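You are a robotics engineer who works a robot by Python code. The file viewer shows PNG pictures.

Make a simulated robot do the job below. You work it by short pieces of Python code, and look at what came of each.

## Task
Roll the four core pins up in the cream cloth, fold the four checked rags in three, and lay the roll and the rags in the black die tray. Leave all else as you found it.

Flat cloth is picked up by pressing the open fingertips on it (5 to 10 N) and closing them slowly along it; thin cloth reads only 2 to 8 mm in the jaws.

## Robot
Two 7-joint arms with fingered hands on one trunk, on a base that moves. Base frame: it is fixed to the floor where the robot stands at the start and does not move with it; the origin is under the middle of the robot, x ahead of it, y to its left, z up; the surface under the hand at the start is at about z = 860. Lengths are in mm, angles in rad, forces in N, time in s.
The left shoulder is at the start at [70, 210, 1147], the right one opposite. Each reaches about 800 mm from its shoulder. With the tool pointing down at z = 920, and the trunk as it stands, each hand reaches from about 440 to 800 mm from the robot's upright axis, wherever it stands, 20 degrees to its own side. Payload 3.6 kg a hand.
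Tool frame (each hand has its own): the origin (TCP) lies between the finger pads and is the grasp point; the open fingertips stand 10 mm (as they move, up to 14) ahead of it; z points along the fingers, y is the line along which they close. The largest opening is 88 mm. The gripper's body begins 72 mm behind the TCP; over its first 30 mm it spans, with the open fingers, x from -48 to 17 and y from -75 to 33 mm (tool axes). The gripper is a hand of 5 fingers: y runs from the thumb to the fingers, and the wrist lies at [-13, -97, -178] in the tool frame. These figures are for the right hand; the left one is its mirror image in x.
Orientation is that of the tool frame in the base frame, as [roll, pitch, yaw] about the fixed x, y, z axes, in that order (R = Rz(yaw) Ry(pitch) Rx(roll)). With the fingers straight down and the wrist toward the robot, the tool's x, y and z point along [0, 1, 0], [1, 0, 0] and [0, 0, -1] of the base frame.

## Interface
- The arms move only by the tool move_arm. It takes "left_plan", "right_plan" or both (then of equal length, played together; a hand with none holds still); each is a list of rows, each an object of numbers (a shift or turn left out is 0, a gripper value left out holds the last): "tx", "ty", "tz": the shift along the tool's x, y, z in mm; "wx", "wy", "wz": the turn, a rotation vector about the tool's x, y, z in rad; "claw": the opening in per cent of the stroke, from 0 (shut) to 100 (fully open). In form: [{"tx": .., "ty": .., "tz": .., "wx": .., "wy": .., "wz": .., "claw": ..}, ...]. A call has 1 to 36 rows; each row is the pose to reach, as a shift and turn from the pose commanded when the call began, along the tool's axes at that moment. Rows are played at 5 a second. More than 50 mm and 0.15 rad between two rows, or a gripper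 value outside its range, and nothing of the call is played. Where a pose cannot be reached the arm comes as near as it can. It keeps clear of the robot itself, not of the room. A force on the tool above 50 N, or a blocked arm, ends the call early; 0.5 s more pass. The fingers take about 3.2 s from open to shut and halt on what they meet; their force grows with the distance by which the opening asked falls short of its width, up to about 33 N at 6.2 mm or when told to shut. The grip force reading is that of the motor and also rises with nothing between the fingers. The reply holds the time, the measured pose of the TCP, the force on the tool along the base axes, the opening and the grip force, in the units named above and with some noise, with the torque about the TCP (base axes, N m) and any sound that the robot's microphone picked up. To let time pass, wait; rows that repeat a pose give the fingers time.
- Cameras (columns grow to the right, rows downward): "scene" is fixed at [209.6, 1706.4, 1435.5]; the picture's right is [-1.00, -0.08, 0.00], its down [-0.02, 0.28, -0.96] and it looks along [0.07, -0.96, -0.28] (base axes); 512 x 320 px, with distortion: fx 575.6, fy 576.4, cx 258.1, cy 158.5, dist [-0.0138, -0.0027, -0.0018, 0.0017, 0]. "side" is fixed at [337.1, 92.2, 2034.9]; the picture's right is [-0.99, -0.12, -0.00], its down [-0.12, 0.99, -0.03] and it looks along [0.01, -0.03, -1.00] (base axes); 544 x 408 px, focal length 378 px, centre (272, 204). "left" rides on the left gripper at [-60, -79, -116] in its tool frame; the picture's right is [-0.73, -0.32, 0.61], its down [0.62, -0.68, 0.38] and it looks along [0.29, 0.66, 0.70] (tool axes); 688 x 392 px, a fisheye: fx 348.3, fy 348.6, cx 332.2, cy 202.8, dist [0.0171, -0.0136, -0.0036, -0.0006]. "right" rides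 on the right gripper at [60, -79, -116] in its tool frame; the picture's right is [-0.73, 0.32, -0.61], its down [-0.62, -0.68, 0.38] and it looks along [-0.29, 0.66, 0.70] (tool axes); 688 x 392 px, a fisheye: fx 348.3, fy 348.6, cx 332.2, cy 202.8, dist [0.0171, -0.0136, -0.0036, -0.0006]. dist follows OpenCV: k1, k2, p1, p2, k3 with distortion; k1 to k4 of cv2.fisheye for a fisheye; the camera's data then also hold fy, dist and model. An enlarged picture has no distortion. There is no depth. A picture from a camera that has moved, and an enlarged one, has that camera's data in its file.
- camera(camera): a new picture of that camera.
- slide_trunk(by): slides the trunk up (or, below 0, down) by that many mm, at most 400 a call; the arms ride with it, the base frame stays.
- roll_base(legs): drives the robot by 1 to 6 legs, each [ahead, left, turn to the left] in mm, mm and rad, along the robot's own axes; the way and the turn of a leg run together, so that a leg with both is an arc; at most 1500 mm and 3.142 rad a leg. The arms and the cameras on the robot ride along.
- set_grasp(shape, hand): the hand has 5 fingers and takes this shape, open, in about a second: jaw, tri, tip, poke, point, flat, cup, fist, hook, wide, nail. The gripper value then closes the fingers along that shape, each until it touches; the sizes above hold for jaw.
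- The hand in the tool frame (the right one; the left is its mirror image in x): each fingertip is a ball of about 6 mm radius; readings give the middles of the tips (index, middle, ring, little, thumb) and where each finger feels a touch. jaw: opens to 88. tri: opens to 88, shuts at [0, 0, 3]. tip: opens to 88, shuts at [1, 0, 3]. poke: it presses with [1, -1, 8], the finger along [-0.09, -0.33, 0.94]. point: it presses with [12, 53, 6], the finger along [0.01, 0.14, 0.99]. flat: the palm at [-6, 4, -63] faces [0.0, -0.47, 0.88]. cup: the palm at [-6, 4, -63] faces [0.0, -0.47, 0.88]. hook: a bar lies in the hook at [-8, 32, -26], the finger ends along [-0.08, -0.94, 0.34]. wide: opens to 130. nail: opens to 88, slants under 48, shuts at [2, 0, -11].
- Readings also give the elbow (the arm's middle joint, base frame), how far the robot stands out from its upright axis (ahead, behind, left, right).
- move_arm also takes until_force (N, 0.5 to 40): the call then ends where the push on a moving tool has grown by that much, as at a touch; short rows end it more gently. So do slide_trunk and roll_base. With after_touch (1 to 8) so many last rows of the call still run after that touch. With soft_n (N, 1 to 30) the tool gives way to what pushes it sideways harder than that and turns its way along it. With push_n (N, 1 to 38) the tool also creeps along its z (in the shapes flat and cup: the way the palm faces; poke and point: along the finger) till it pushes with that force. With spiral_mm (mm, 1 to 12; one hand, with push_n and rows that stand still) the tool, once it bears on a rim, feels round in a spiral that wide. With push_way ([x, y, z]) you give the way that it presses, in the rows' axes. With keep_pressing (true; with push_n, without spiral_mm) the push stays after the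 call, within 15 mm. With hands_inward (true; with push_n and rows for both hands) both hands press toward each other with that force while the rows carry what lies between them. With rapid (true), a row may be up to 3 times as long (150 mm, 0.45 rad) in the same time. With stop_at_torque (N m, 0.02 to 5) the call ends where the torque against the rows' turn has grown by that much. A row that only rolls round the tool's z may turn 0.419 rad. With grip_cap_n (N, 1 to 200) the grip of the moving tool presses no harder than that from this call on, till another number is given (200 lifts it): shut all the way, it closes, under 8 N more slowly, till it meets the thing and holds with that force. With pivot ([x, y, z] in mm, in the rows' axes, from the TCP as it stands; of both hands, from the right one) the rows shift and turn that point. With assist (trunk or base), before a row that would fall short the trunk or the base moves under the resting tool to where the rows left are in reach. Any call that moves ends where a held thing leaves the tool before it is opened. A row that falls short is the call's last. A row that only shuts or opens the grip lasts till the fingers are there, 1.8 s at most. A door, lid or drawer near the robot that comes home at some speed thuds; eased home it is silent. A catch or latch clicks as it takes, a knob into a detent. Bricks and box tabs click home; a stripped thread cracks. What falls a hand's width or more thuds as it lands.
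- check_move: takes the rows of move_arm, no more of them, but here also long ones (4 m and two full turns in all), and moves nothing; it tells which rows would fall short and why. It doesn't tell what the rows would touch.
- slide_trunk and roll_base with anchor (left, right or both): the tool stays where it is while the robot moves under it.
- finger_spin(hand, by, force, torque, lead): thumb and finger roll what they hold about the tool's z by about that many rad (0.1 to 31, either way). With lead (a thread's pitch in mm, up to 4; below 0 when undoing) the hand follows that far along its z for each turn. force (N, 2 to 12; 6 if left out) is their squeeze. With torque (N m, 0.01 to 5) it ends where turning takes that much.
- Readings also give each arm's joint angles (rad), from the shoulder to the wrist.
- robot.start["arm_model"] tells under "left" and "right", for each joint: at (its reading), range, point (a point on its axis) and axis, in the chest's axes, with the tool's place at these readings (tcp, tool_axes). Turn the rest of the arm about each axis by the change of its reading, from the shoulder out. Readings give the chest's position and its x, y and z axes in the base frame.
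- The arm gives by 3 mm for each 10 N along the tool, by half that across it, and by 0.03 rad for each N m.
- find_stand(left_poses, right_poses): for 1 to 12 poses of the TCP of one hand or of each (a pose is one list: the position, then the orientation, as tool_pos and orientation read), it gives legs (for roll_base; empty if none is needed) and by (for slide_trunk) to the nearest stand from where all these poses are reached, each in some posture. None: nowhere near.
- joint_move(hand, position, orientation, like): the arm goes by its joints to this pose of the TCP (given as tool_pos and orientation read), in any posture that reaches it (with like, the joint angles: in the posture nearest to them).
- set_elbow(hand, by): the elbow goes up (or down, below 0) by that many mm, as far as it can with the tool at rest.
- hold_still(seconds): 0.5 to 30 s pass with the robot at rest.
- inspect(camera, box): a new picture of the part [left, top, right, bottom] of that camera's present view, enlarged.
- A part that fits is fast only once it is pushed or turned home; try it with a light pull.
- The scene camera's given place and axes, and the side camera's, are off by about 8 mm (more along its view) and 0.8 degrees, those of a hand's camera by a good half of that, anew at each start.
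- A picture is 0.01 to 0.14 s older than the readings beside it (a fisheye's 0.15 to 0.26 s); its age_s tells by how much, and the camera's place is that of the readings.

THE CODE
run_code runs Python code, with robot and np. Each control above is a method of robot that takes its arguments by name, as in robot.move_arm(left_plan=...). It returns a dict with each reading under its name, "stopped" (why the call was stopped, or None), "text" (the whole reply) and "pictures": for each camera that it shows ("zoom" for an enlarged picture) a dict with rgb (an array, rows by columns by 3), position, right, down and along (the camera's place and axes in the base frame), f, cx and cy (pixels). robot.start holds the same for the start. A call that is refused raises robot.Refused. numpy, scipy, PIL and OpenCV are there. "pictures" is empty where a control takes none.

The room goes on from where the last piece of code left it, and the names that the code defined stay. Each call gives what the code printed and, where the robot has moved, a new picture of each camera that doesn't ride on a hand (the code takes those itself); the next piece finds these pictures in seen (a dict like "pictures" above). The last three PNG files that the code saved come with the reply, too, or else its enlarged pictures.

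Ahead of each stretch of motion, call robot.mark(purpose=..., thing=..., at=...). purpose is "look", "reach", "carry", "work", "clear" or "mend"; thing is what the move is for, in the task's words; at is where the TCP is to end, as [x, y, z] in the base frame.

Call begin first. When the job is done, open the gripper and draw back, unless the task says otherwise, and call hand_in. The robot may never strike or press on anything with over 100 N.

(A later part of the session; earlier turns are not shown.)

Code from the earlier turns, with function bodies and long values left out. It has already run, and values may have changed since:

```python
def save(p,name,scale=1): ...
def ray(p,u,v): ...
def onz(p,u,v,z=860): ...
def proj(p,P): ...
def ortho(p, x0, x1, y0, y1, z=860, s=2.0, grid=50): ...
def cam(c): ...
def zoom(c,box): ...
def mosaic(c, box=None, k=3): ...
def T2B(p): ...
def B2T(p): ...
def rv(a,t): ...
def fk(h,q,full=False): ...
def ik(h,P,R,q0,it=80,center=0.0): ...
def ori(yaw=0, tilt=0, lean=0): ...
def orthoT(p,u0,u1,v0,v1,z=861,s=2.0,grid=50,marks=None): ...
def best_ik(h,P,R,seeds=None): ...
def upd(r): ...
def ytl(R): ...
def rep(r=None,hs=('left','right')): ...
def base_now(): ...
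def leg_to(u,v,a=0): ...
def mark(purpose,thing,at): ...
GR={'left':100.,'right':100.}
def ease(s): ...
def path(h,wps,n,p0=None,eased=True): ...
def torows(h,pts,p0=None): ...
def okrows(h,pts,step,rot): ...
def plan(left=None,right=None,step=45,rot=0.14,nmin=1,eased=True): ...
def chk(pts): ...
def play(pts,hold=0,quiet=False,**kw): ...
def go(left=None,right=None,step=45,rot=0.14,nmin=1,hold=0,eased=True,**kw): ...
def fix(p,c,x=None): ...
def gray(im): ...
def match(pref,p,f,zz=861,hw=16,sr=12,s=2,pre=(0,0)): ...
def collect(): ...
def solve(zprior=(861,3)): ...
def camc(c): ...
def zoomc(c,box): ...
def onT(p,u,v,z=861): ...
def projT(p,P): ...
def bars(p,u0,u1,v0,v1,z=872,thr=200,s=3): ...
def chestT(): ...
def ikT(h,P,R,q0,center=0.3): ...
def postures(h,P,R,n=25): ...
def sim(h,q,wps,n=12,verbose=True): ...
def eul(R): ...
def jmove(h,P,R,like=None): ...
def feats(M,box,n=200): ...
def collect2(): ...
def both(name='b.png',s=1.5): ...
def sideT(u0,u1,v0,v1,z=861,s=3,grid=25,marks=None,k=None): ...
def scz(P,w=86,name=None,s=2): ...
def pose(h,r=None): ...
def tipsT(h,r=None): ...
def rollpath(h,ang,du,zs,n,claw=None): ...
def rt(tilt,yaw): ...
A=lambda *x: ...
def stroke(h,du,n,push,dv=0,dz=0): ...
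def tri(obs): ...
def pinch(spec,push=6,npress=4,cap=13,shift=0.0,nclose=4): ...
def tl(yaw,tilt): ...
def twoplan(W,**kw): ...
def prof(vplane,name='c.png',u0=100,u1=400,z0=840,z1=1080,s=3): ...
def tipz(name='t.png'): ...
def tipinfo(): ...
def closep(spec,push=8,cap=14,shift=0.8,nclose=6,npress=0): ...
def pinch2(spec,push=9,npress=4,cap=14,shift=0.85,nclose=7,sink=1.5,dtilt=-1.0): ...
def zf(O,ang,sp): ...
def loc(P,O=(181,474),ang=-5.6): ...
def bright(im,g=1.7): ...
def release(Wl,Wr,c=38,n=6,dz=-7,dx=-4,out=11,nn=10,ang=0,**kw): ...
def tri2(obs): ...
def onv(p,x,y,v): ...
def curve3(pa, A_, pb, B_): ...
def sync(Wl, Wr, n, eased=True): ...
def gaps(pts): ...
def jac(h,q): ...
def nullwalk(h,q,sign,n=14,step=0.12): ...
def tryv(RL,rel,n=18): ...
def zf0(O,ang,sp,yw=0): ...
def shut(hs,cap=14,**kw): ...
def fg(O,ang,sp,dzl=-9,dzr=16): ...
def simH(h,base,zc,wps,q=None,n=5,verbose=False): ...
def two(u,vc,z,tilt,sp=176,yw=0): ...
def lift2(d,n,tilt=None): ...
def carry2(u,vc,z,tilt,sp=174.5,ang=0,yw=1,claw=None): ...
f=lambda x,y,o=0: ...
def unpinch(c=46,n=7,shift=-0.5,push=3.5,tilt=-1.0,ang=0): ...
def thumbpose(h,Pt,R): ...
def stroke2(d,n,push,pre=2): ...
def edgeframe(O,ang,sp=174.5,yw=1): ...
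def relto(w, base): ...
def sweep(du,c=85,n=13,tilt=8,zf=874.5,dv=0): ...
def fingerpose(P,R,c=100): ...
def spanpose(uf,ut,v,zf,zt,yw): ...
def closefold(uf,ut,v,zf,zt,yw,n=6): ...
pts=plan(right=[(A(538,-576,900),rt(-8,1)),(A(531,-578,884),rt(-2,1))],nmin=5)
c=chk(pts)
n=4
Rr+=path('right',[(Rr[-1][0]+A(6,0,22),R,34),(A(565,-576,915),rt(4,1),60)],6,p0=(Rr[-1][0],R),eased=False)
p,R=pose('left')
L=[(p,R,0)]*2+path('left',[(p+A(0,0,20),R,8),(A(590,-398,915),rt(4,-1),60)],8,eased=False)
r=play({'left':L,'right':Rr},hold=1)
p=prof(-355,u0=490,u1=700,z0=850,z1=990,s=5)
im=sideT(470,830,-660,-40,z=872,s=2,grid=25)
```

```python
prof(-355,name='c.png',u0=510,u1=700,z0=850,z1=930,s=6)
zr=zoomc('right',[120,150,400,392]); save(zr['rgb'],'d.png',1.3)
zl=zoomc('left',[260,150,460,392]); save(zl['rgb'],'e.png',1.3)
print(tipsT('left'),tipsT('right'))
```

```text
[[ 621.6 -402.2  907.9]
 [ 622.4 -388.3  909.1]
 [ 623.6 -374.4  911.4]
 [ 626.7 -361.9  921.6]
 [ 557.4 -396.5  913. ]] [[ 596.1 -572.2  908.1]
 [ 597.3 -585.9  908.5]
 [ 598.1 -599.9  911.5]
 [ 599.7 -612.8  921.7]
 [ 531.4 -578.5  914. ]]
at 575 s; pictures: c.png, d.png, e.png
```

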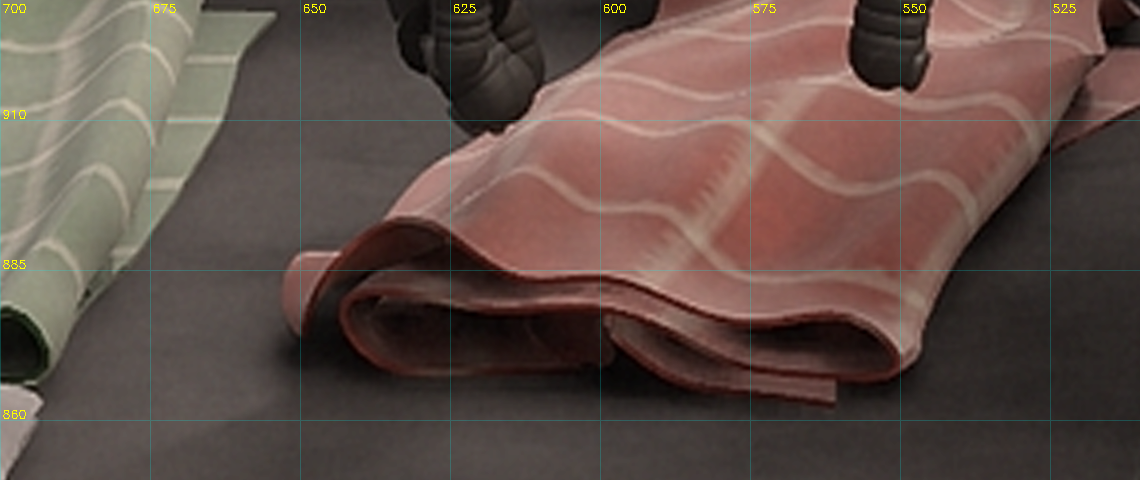

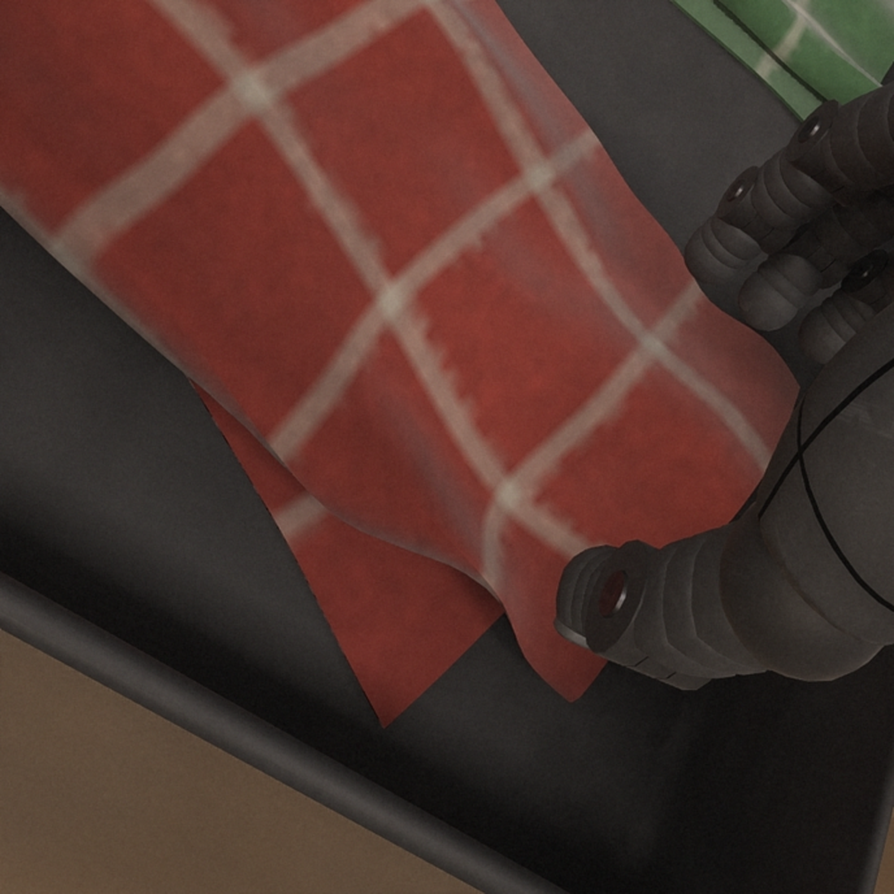

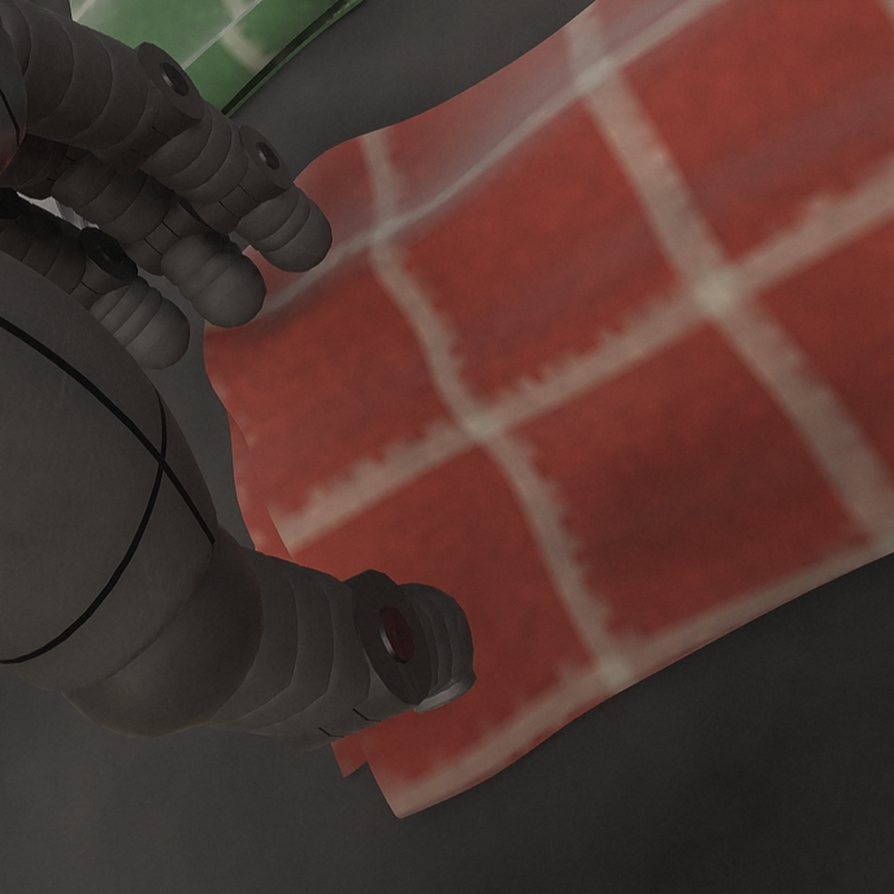

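```python
Rl=rt(10,-1); Rr=rt(10,1)
Pl=fingerpose((630,-404,878),Rl,60); Pr=fingerpose((596,-574,878),Rr,60)
print(Pl,Pr)
pts=plan(left=[(Pl+A(0,0,12),Rl,60),(Pl,Rl,60)],right=[(Pr+A(0,0,12),Rr,60),(Pr,Rr,60)],nmin=5)
full={h:pts[h]+[(pts[h][-1][0]+A(*d),pts[h][-1][1],60)] for h,d in (('left',(33,3,-4)),('right',(68,-1,-4)))}
chk(full); print(gaps(pts))
```

```text
[ 599.2 -403.4  886.2] [ 565.2 -574.6  886.2]
check: every row is in reach
left fingertips at the last pose, as now bent (base frame): [[705.0, -326.0, 872.0], [704.0, -312.0, 873.0], [704.0, -298.0, 876.0], [707.0, -285.0, 887.0], [641.0, -328.0, 885.0]]
right fingertips at the last pose, as now bent (base frame): [[726.0, -489.0, 874.0], [728.0, -502.0, 874.0], [731.0, -516.0, 877.0], [736.0, -529.0, 887.0], [663.0, -502.0, 885.0]]
[180. 177. 175. 174. 174.]
at 575 s; pictures: scene, side
```

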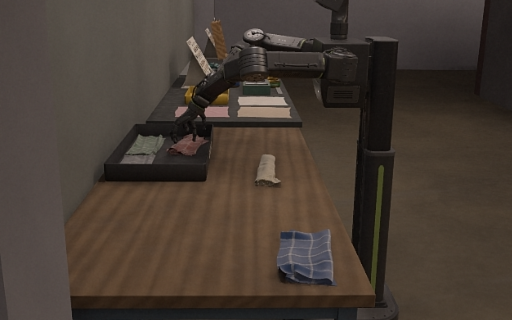

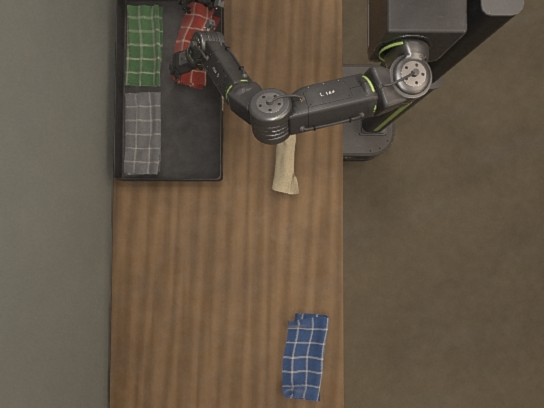

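```python
mark('mend','red checked rag',(632,-490,884))
play(pts)
r=stroke2({'left':(31,3,0),'right':(66,-1,0)},9,4.5,pre=3)
print(tipsT('left'),tipsT('right'))
save(sideT(480,720,-650,-330,z=876,s=3,grid=25),'a.png')
both()
prof(-355,name='c.png',u0=510,u1=720,z0=850,z1=930,s=5)
```

```text
t 576.2 stopped: None
  left [ 599.  -403.2  885.7] ytl [-0.9 10.1  0. ] F [-0.5 -0.   0.9] w 52.8 gf 0.0 q [1.6, 0.29, -2.04, 1.26, 1.27, -0.9, 1.17]
  right [ 565.8 -574.3  886.4] ytl [ 1.  10.   0.2] F [0.  0.2 0.2] w 52.9 gf 0.1 q [1.71, 0.43, -2.17, 1.5, 1.23, -0.83, 1.28]
  | left joints allow a turn about the tool's z of: [1.396, -1.047] | right joints allow a turn about the tool's z of: [0.873, -1.571] | stops so far: 1
t 579.4 stopped: None
  left [ 629.4 -400.   881. ] ytl [-0.9  9.8  0.1] F [-1.3 -0.4  3.7] w 53.2 gf 0.0 q [1.54, 0.22, -2.0, 1.04, 1.34, -0.88, 1.0]
  right [ 631.4 -575.1  880.2] ytl [0.9 9.8 0.2] F [-0.8  0.8  4.7] w 53.9 gf 0.0 q [1.59, 0.31, -2.08, 1.09, 1.41, -0.81, 0.94]
  | left joints allow a turn about the tool's z of: [1.047, -0.873] | right joints allow a turn about the tool's z of: [1.047, -1.047] | stops so far: 1
[[ 662.2 -406.   874.2]
 [ 660.7 -391.4  874.5]
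 [ 662.1 -377.5  876.8]
 [ 666.2 -365.1  886.7]
 [ 596.4 -399.7  885.2]] [[ 663.3 -570.5  873.8]
 [ 663.3 -583.7  873.1]
 [ 664.4 -597.7  876. ]
 [ 667.  -610.6  886. ]
 [ 598.3 -576.2  884.9]]
at 579 s; pictures: scene, side, a.png, b.png, c.png
```

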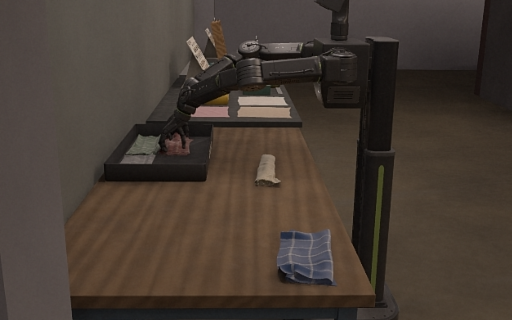

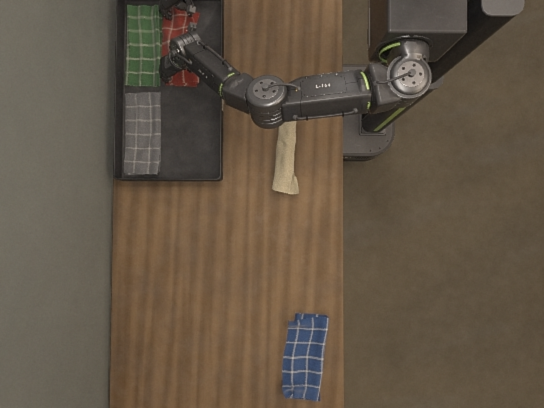

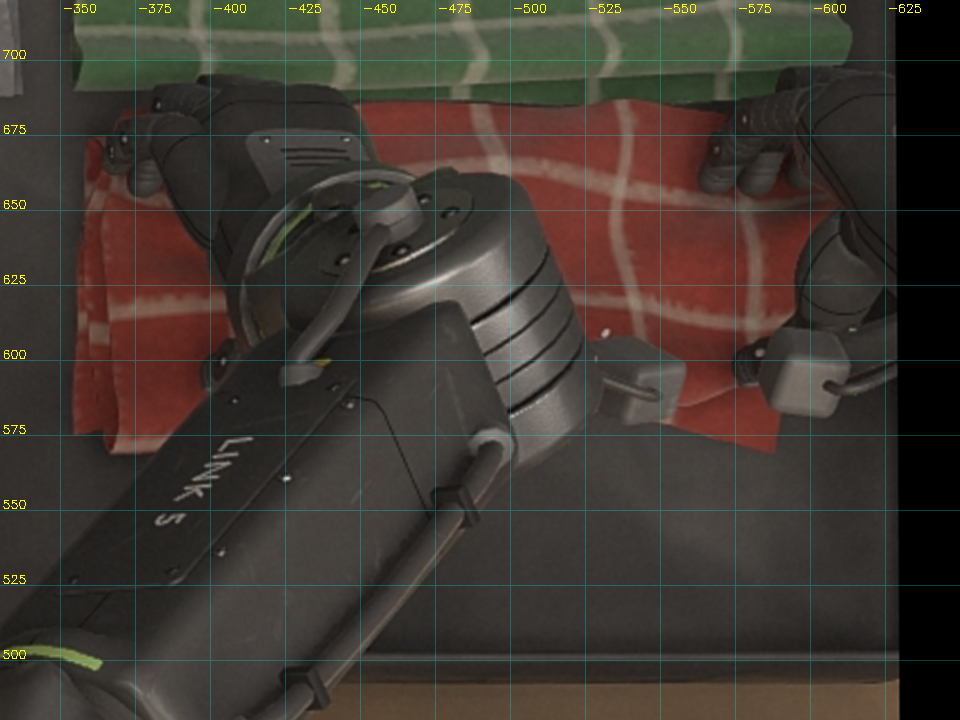

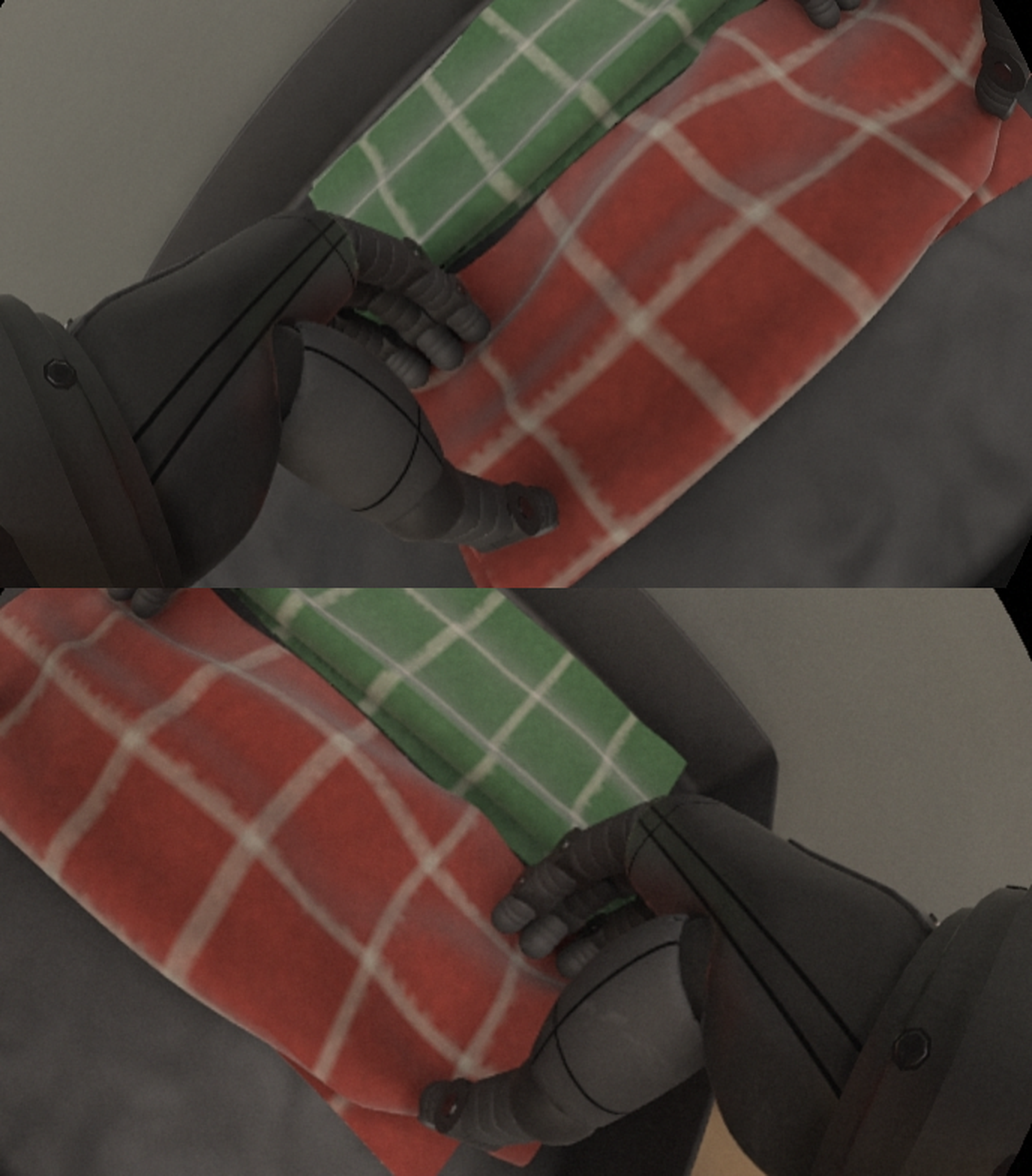

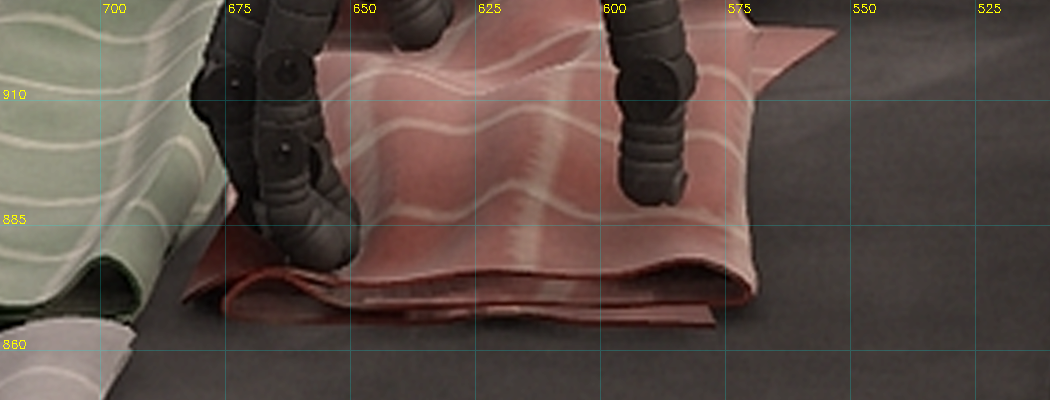

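```python
mark('clear','red checked rag',(610,-488,935))
pl,_=pose('left'); pr,_=pose('right')
go(left=[(pl+A(-2,0,20),rt(9,-1),60),(A(615,-398,935),rt(4,-1),60)],right=[(pr+A(-2,0,20),rt(9,1),60),(A(615,-574,935),rt(4,1),60)],nmin=5)
save(sideT(520,720,-650,-330,z=876,s=3,grid=25),'a.png')
both()
prof(-590,name='c.png',u0=520,u1=720,z0=820,z1=920,s=5)
```

```text
t 581.4 stopped: None
  left [ 615.6 -398.4  934.9] ytl [-1.   4.6 -0.3] F [-0.4 -0.1 -0.4] w 54.1 gf 0.1 q [1.67, 0.34, -2.0, 1.33, 1.2, -0.93, 1.2]
  right [ 615.1 -574.   935. ] ytl [ 0.9  4.3 -0.2] F [ 0.1 -0.4  0.1] w 54.4 gf 0.1 q [1.75, 0.41, -2.12, 1.38, 1.25, -0.83, 1.19]
  | left joints allow a turn about the tool's z of: [1.396, -1.222] | right joints allow a turn about the tool's z of: [1.222, -1.396] | stops so far: 1
at 581 s; pictures: scene, side, a.png, b.png, c.png
```

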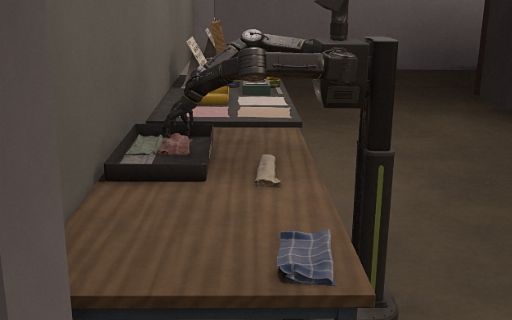

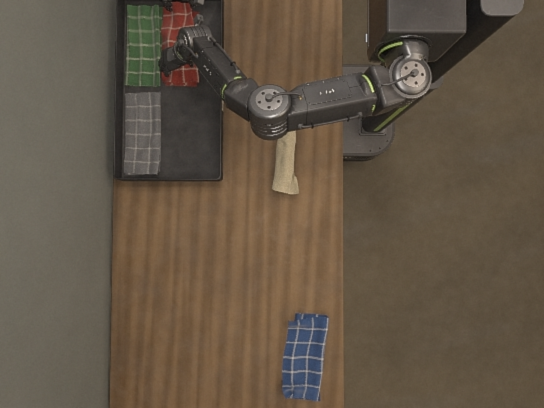

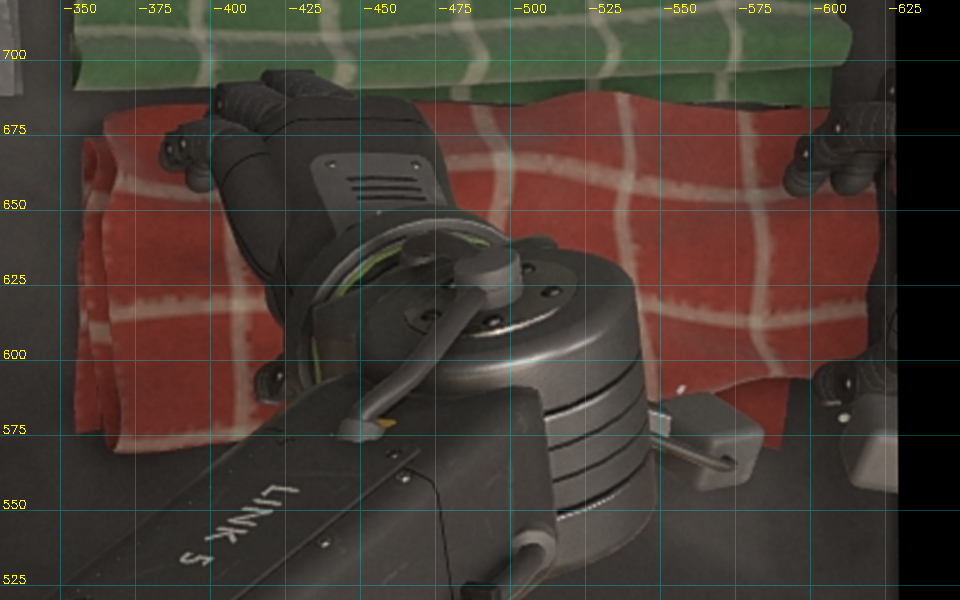

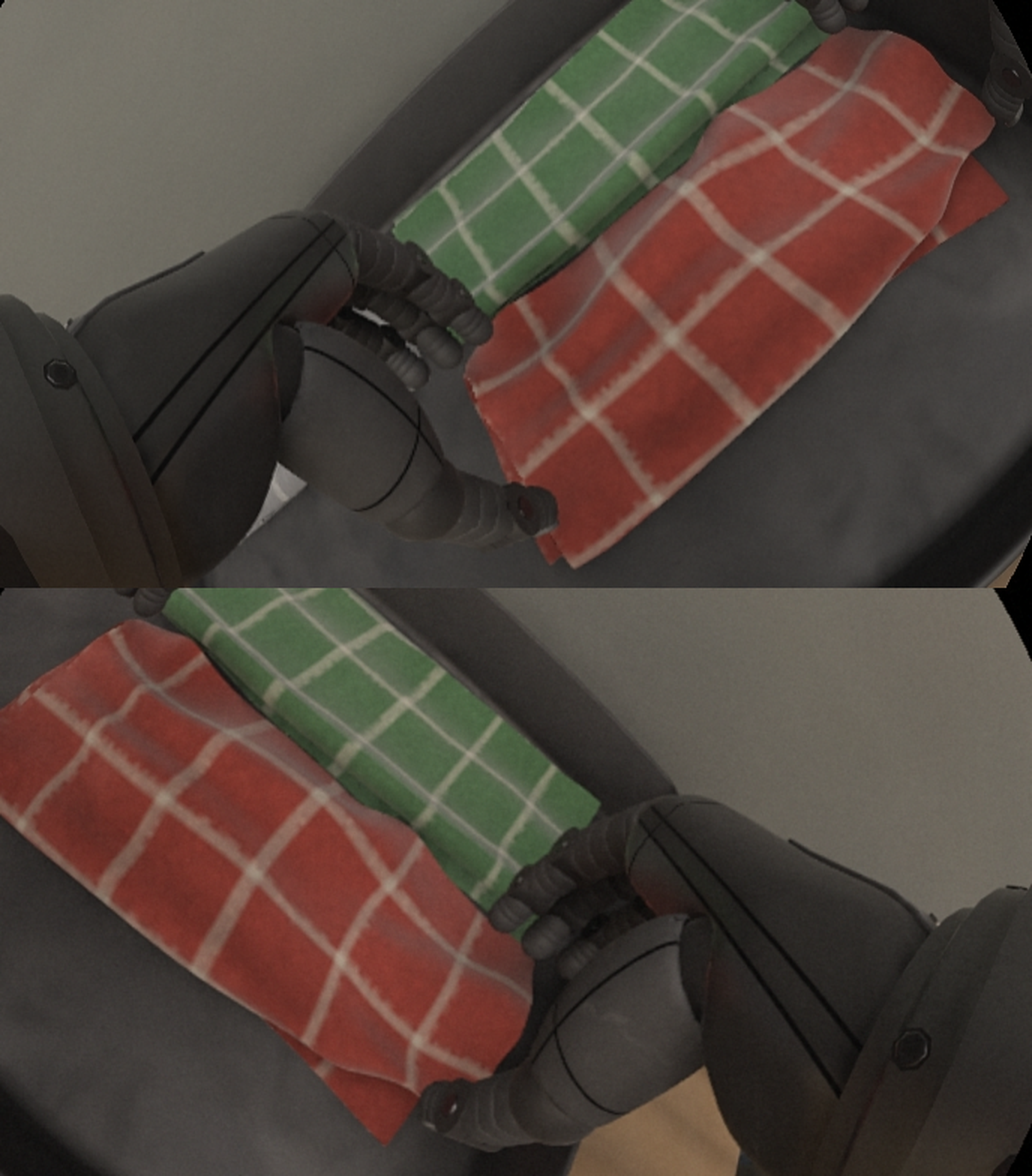

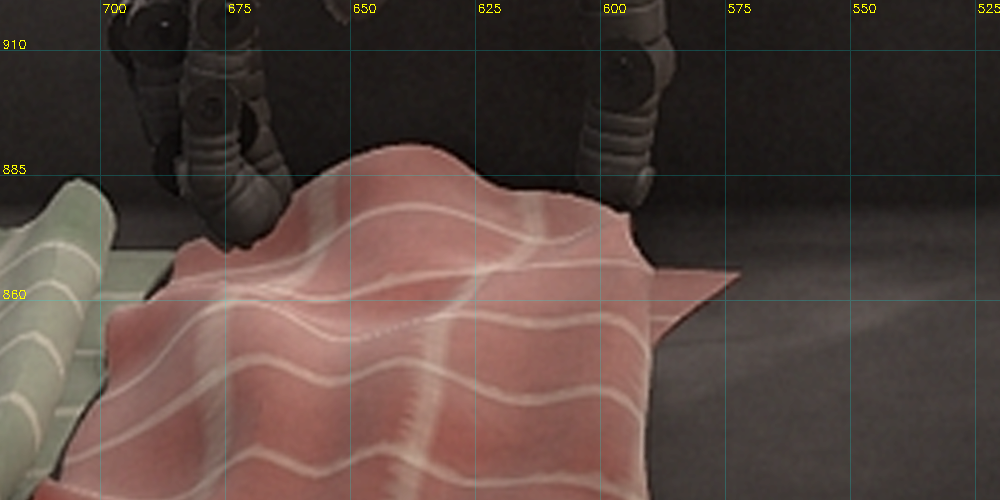

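```python
zl=zoomc('left',[480,0,688,200]); save(zl['rgb'],'d.png',1.3)
zr=zoomc('right',[170,220,400,392]); save(zr['rgb'],'e.png',1.3)
a=camc('right'); 
o=orthoT(a,540,720,-640,-340,z=874,s=3,grid=25); 
b=camc('left'); o2=orthoT(b,540,720,-640,-340,z=874,s=3,grid=25)
save(np.vstack([o,o2]),'a.png')
```

```text
at 581 s; pictures: d.png, e.png, a.png
```

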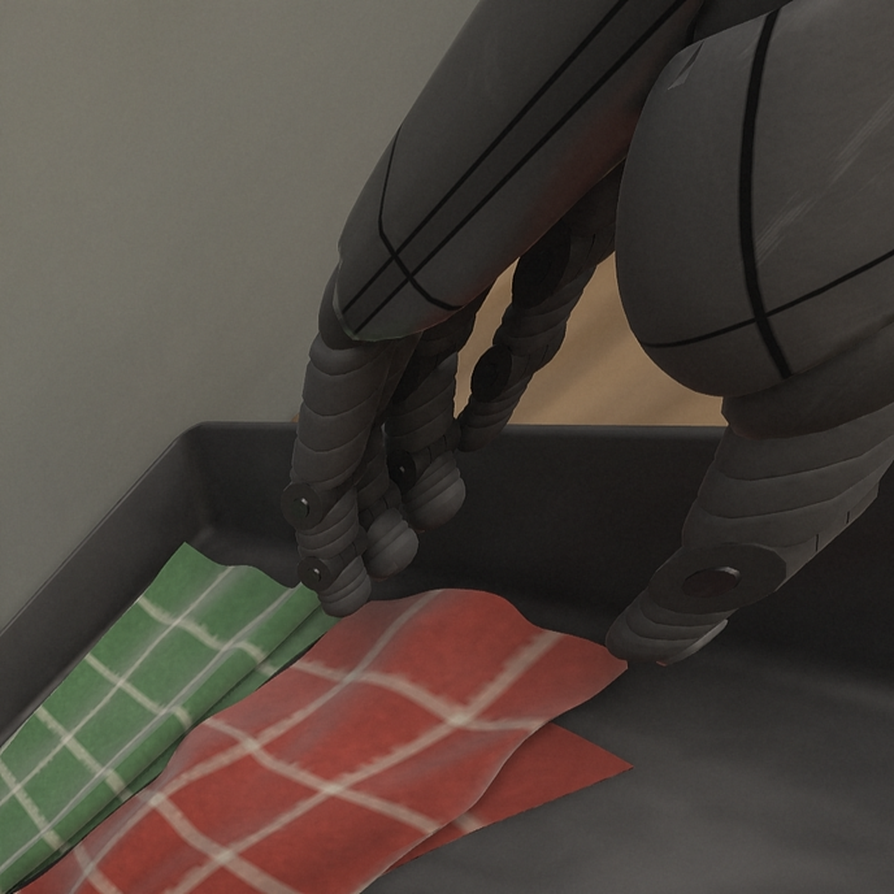

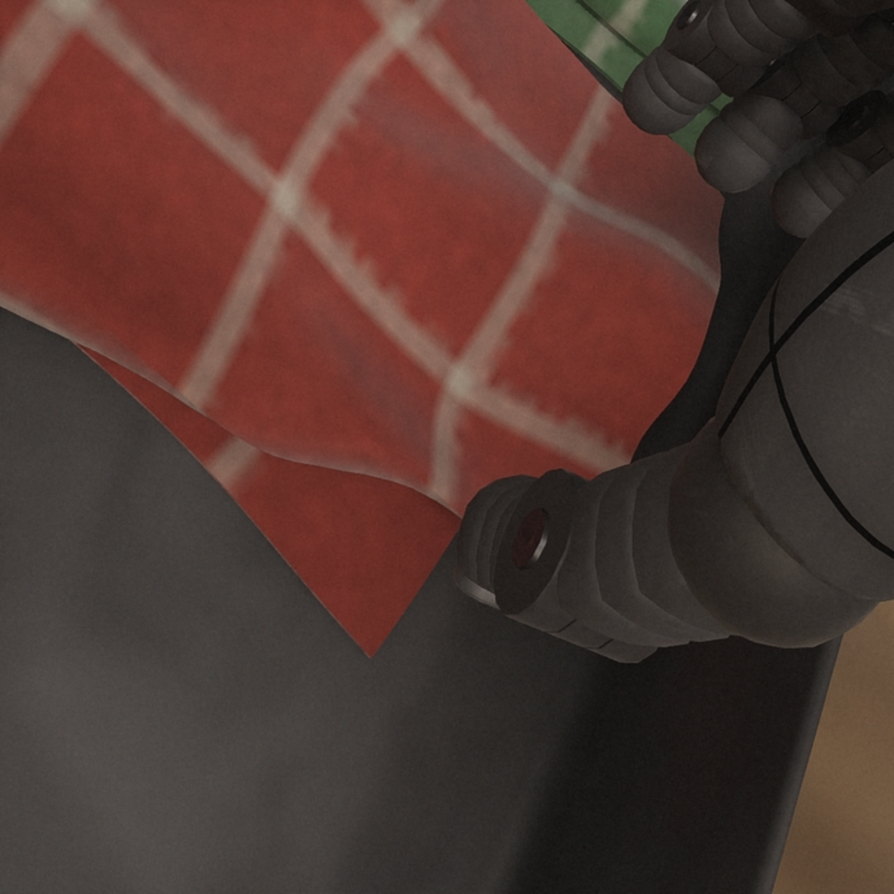

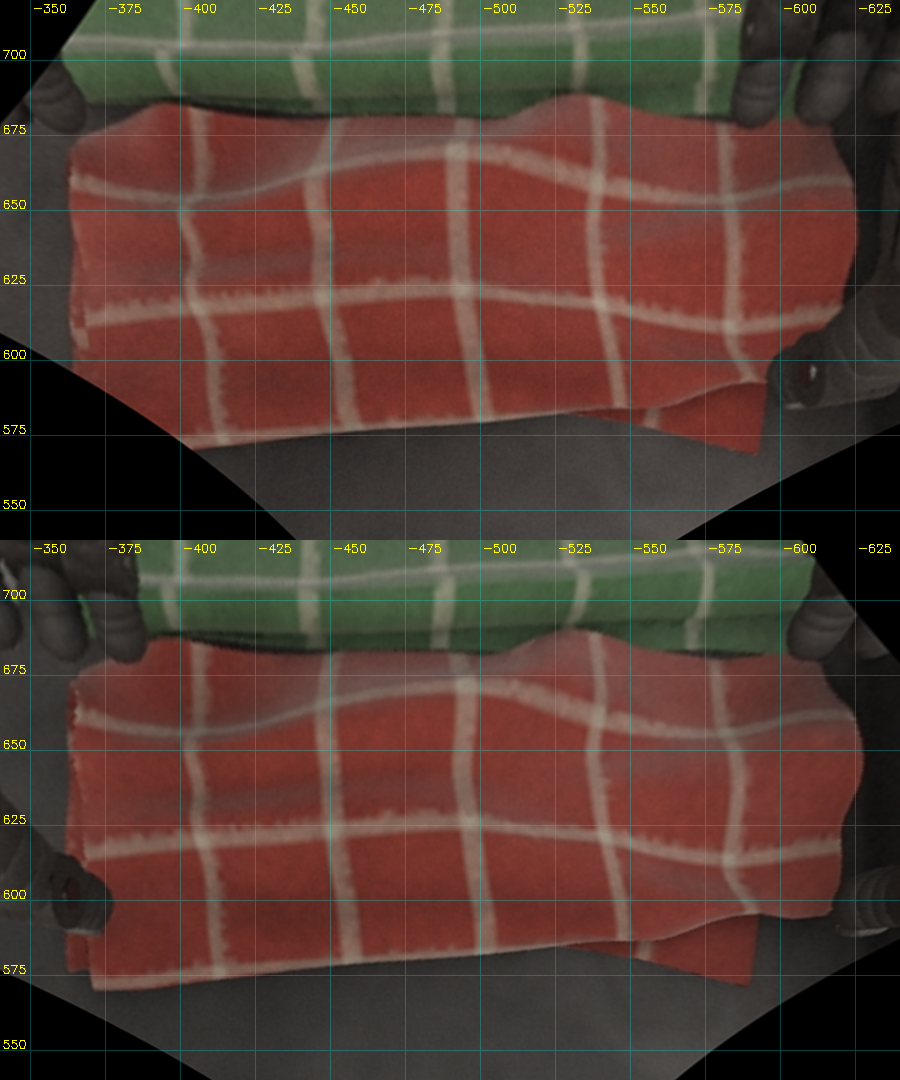

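```python
save(sideT(130,350,320,650,z=868,s=3,grid=25),'a.png')
prof(612,name='c.png',u0=150,u1=350,z0=845,z1=935,s=5)
```

```text
at 581 s; pictures: a.png, c.png
```

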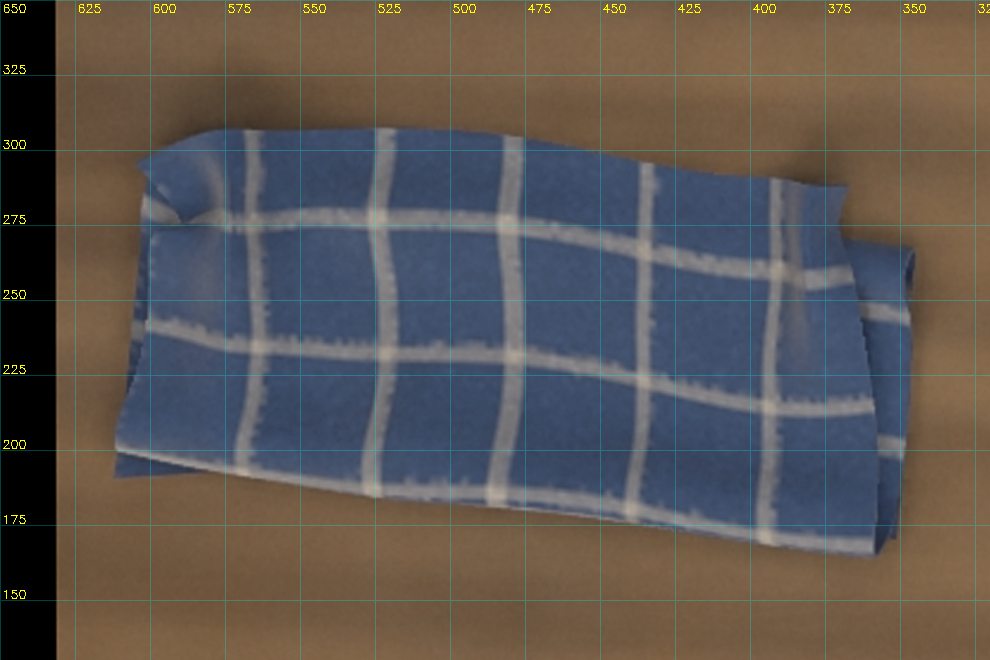

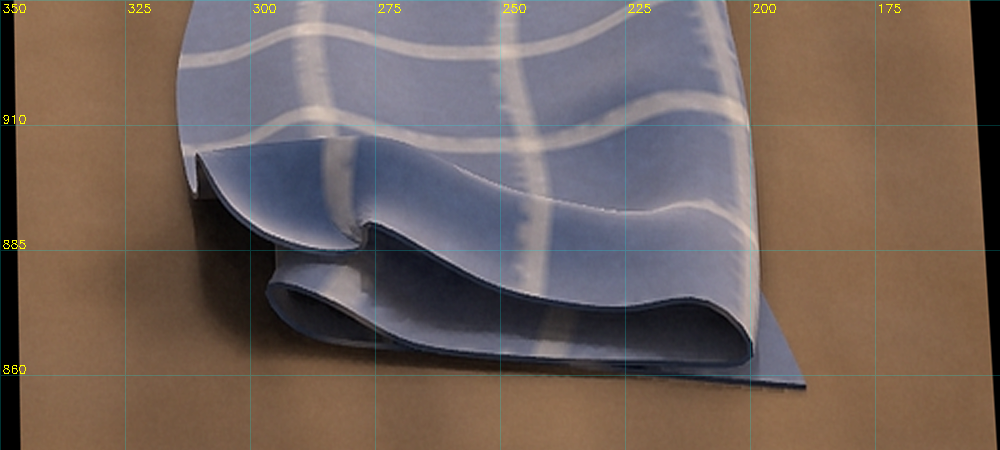

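```python
BASE=(-290,474,0)
f=edgeframe((284,478),-6.5,sp=176)
w=f(-45,960,-1,50)
wl,wr=relto(w,BASE)
print(wl[0],wr[0])
pts=plan(left=[wl],right=[wr],nmin=5)
chk(pts); print(gaps(pts))
for h,i in (('left',0),('right',1)):
    print(simH(h,BASE,1206,[f(-45,960,-1)[i],f(-41,872,-1)[i],f(-100,872,-1)[i],f(-20,1015,-17)[i]]))
print(leg_to(BASE[0],BASE[1],0))
```

```text
[ 514.1 -371.1  960. ] [ 493.6 -545.9  960. ]
check: every row is in reach
left fingertips at the last pose, as now bent (base frame): [[586.0, -314.0, 957.0], [587.0, -300.0, 957.0], [588.0, -286.0, 960.0], [590.0, -273.0, 971.0], [521.0, -308.0, 956.0]]
right fingertips at the last pose, as now bent (base frame): [[587.0, -480.0, 957.0], [587.0, -495.0, 958.0], [587.0, -508.0, 961.0], [588.0, -521.0, 971.0], [521.0, -486.0, 956.0]]
[176. 176. 176. 176. 176.]
[(np.float64(0.0), 0.34, 1.93), (np.float64(0.0), 0.35, 1.8), (np.float64(0.0), 0.27, 2.04), (np.float64(0.0), 0.25, 2.03)]
[(np.float64(0.0), 0.24, 1.97), (np.float64(0.0), 0.25, 1.85), (np.float64(0.0), 0.14, 2.05), (np.float64(0.0), 0.14, 2.06)]
[-266.2408034647285, 939.2139279976528, 0.003664746745924319]
at 581 s; pictures: scene, side
```

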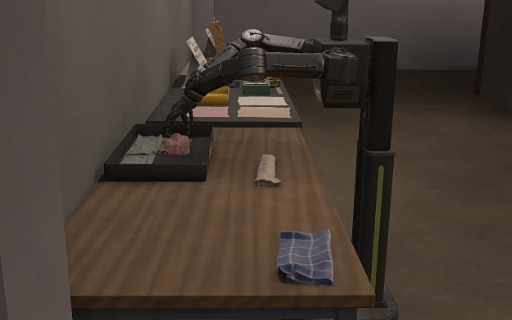

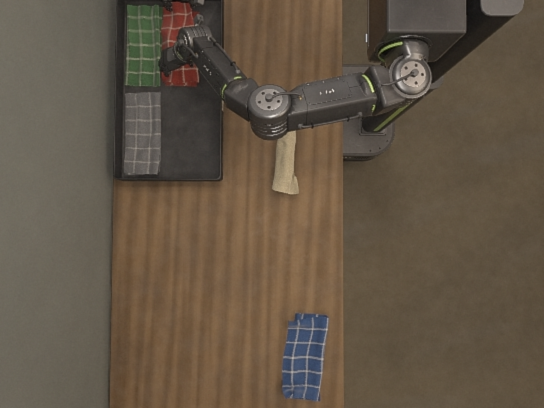

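```python
mark('reach','blue checked rag',(239,483,960))
play(pts)
r=upd(robot.roll_base(legs=[leg_to(BASE[0],BASE[1],0)])); rep(r); print(base_now())
a,b=both()
o=orthoT(b,140,340,320,640,z=872,s=3,grid=25); o2=orthoT(a,140,340,320,640,z=872,s=3,grid=25)
save(np.vstack([o2,o]),'a.png')
```

```text
t 582.9 stopped: None
  left [ 514.5 -370.2  959.5] ytl [-7.7 -1.1 -0.1] F [-0.  -0.3  0.2] w 44.4 gf 0.1 q [1.81, 0.62, -2.07, 1.95, 0.89, -0.99, 1.5]
  right [ 493.2 -545.7  960.2] ytl [-5.5 -1.1  0. ] F [ 0.2 -0.   0.5] w 44.1 gf 0.0 q [1.87, 0.5, -2.13, 2.0, 0.92, -1.16, 1.83]
  | left joints allow a turn about the tool's z of: [0.698, -1.745] | right joints allow a turn about the tool's z of: [1.571, -0.873] | stops so far: 1
t 587.9 stopped: None
  left [242.4 579.5 959.4] ytl [-6.9 -1.  -0.2] F [-0.6  0.3 -0.2] w 44.4 gf 0.1 q [1.81, 0.62, -2.07, 1.95, 0.89, -0.99, 1.5]
  right [223.9 403.6 960.7] ytl [-4.7 -1.1 -0.1] F [-0.3  0.9  0.1] w 44.1 gf 0.0 q [1.87, 0.5, -2.13, 2.0, 0.92, -1.16, 1.83]
  | stops so far: 1
(np.float64(-292.2580614201891), np.float64(480.48507316555936), np.float64(0.01033525325407568))
at 588 s; pictures: scene, side, b.png, a.png
```

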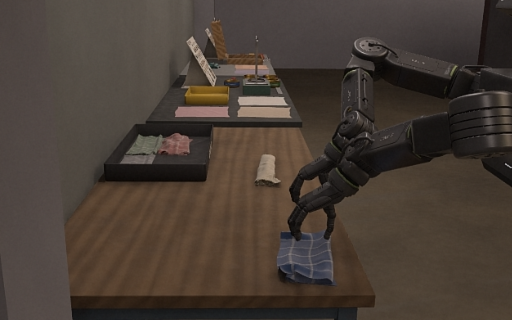

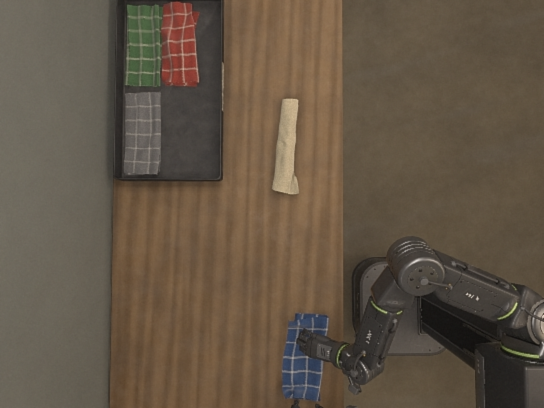

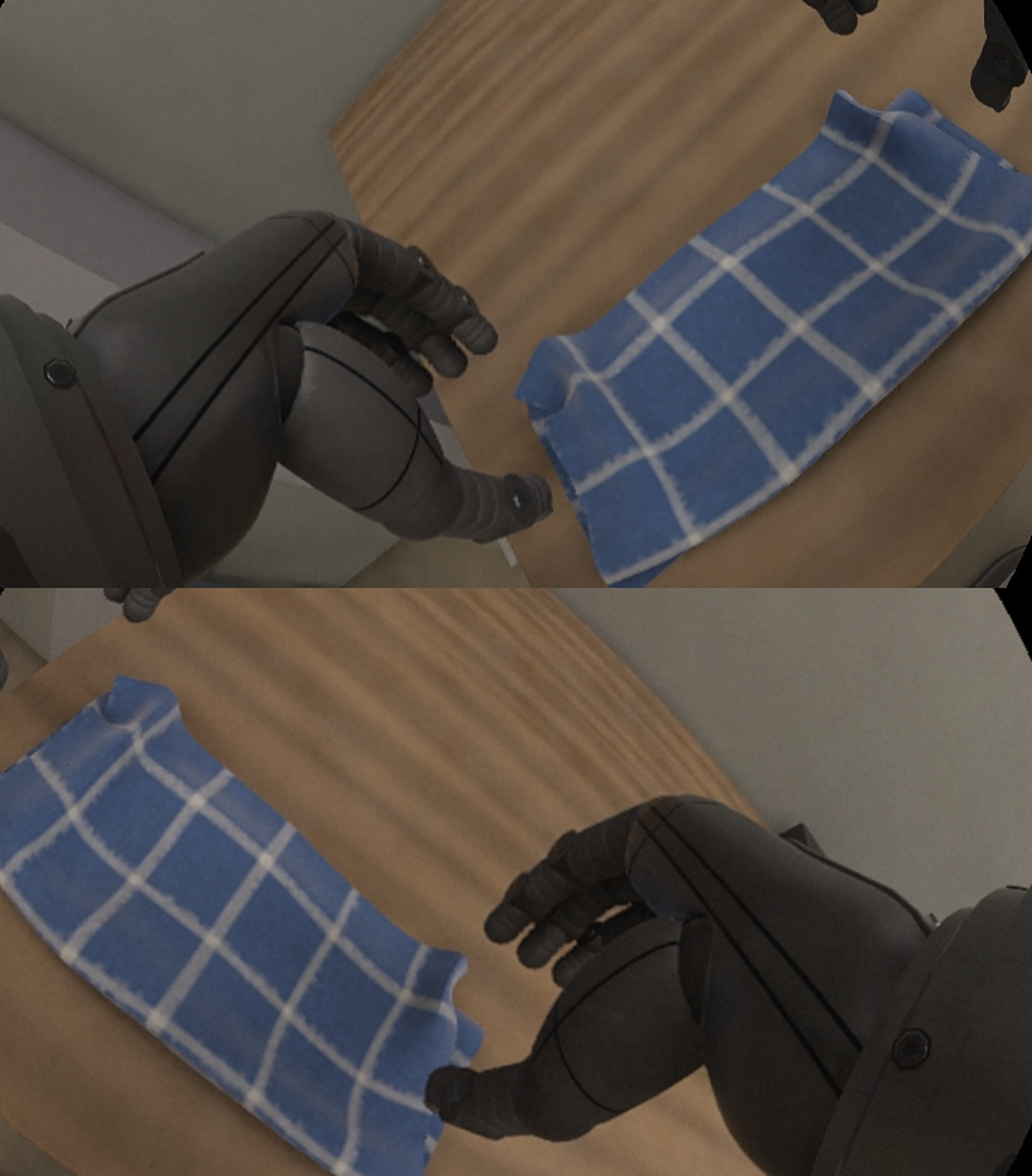

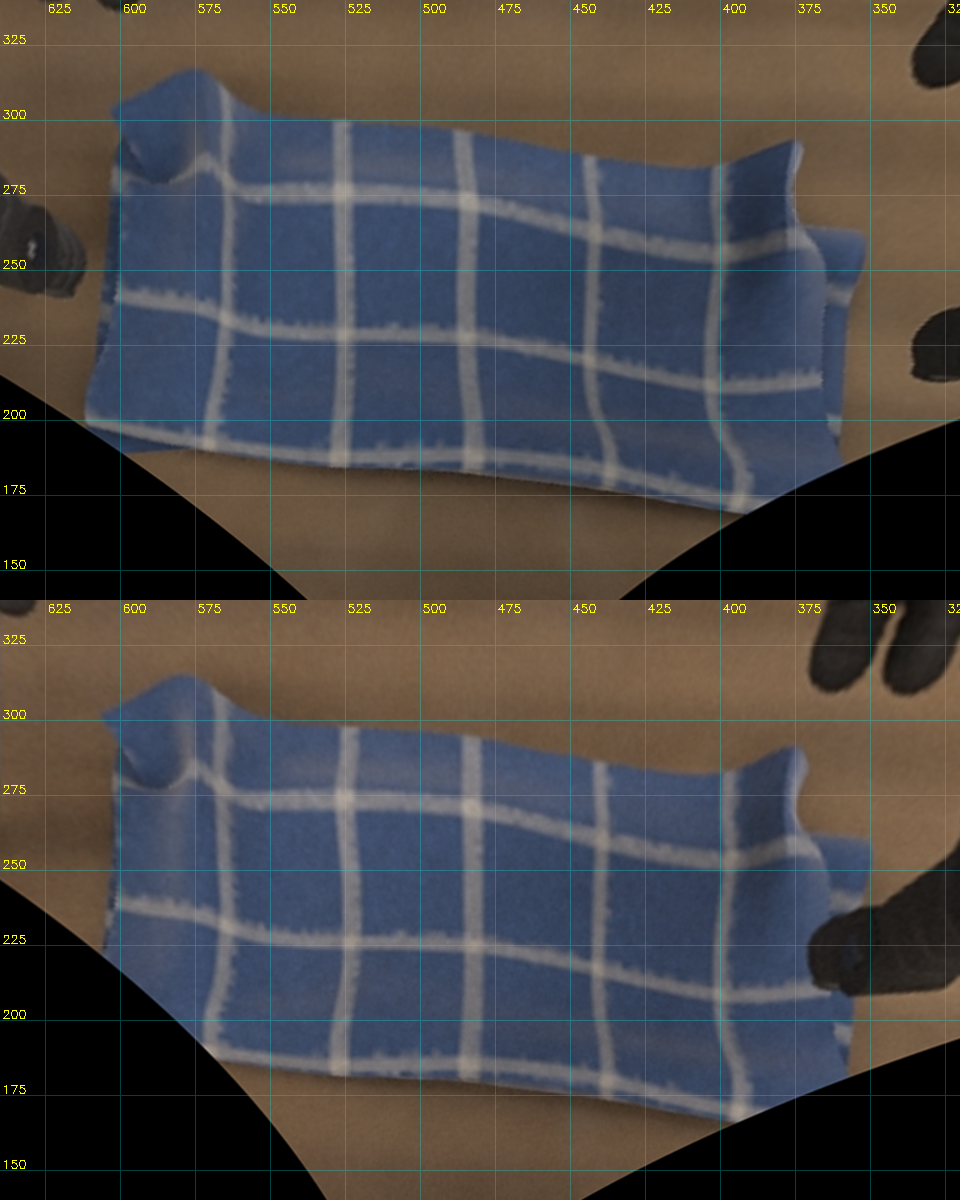

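```python
O=(278,474.5); ANG=-7.8
fa=edgeframe(O,ANG,sp=142,yw=12); fb=edgeframe(O,ANG,sp=186,yw=1); fm=edgeframe(O,ANG,sp=168,yw=5)
W=[fa(-41,905,-1,50),fa(-41,884,-1,50),fm(-41,878,-1,50),fb(-41,874,-1,50)]
pts=sync([w[0] for w in W],[w[1] for w in W],11)
print(gaps(pts)); chk(pts)
for h in pts: print(h,okrows(h,pts[h],48,0.145))
```

```text
[170. 161. 152. 145. 142. 142. 145. 157. 169. 179. 186.]
check: every row is in reach
left fingertips at the last pose, as now bent (base frame): [[210.0, 590.0, 870.0], [211.0, 604.0, 871.0], [212.0, 618.0, 874.0], [213.0, 631.0, 885.0], [153.0, 597.0, 871.0]]
right fingertips at the last pose, as now bent (base frame): [[207.0, 415.0, 871.0], [207.0, 401.0, 871.0], [207.0, 387.0, 874.0], [208.0, 375.0, 884.0], [150.0, 410.0, 871.0]]
left True
right True
at 588 s; pictures: scene, side
```

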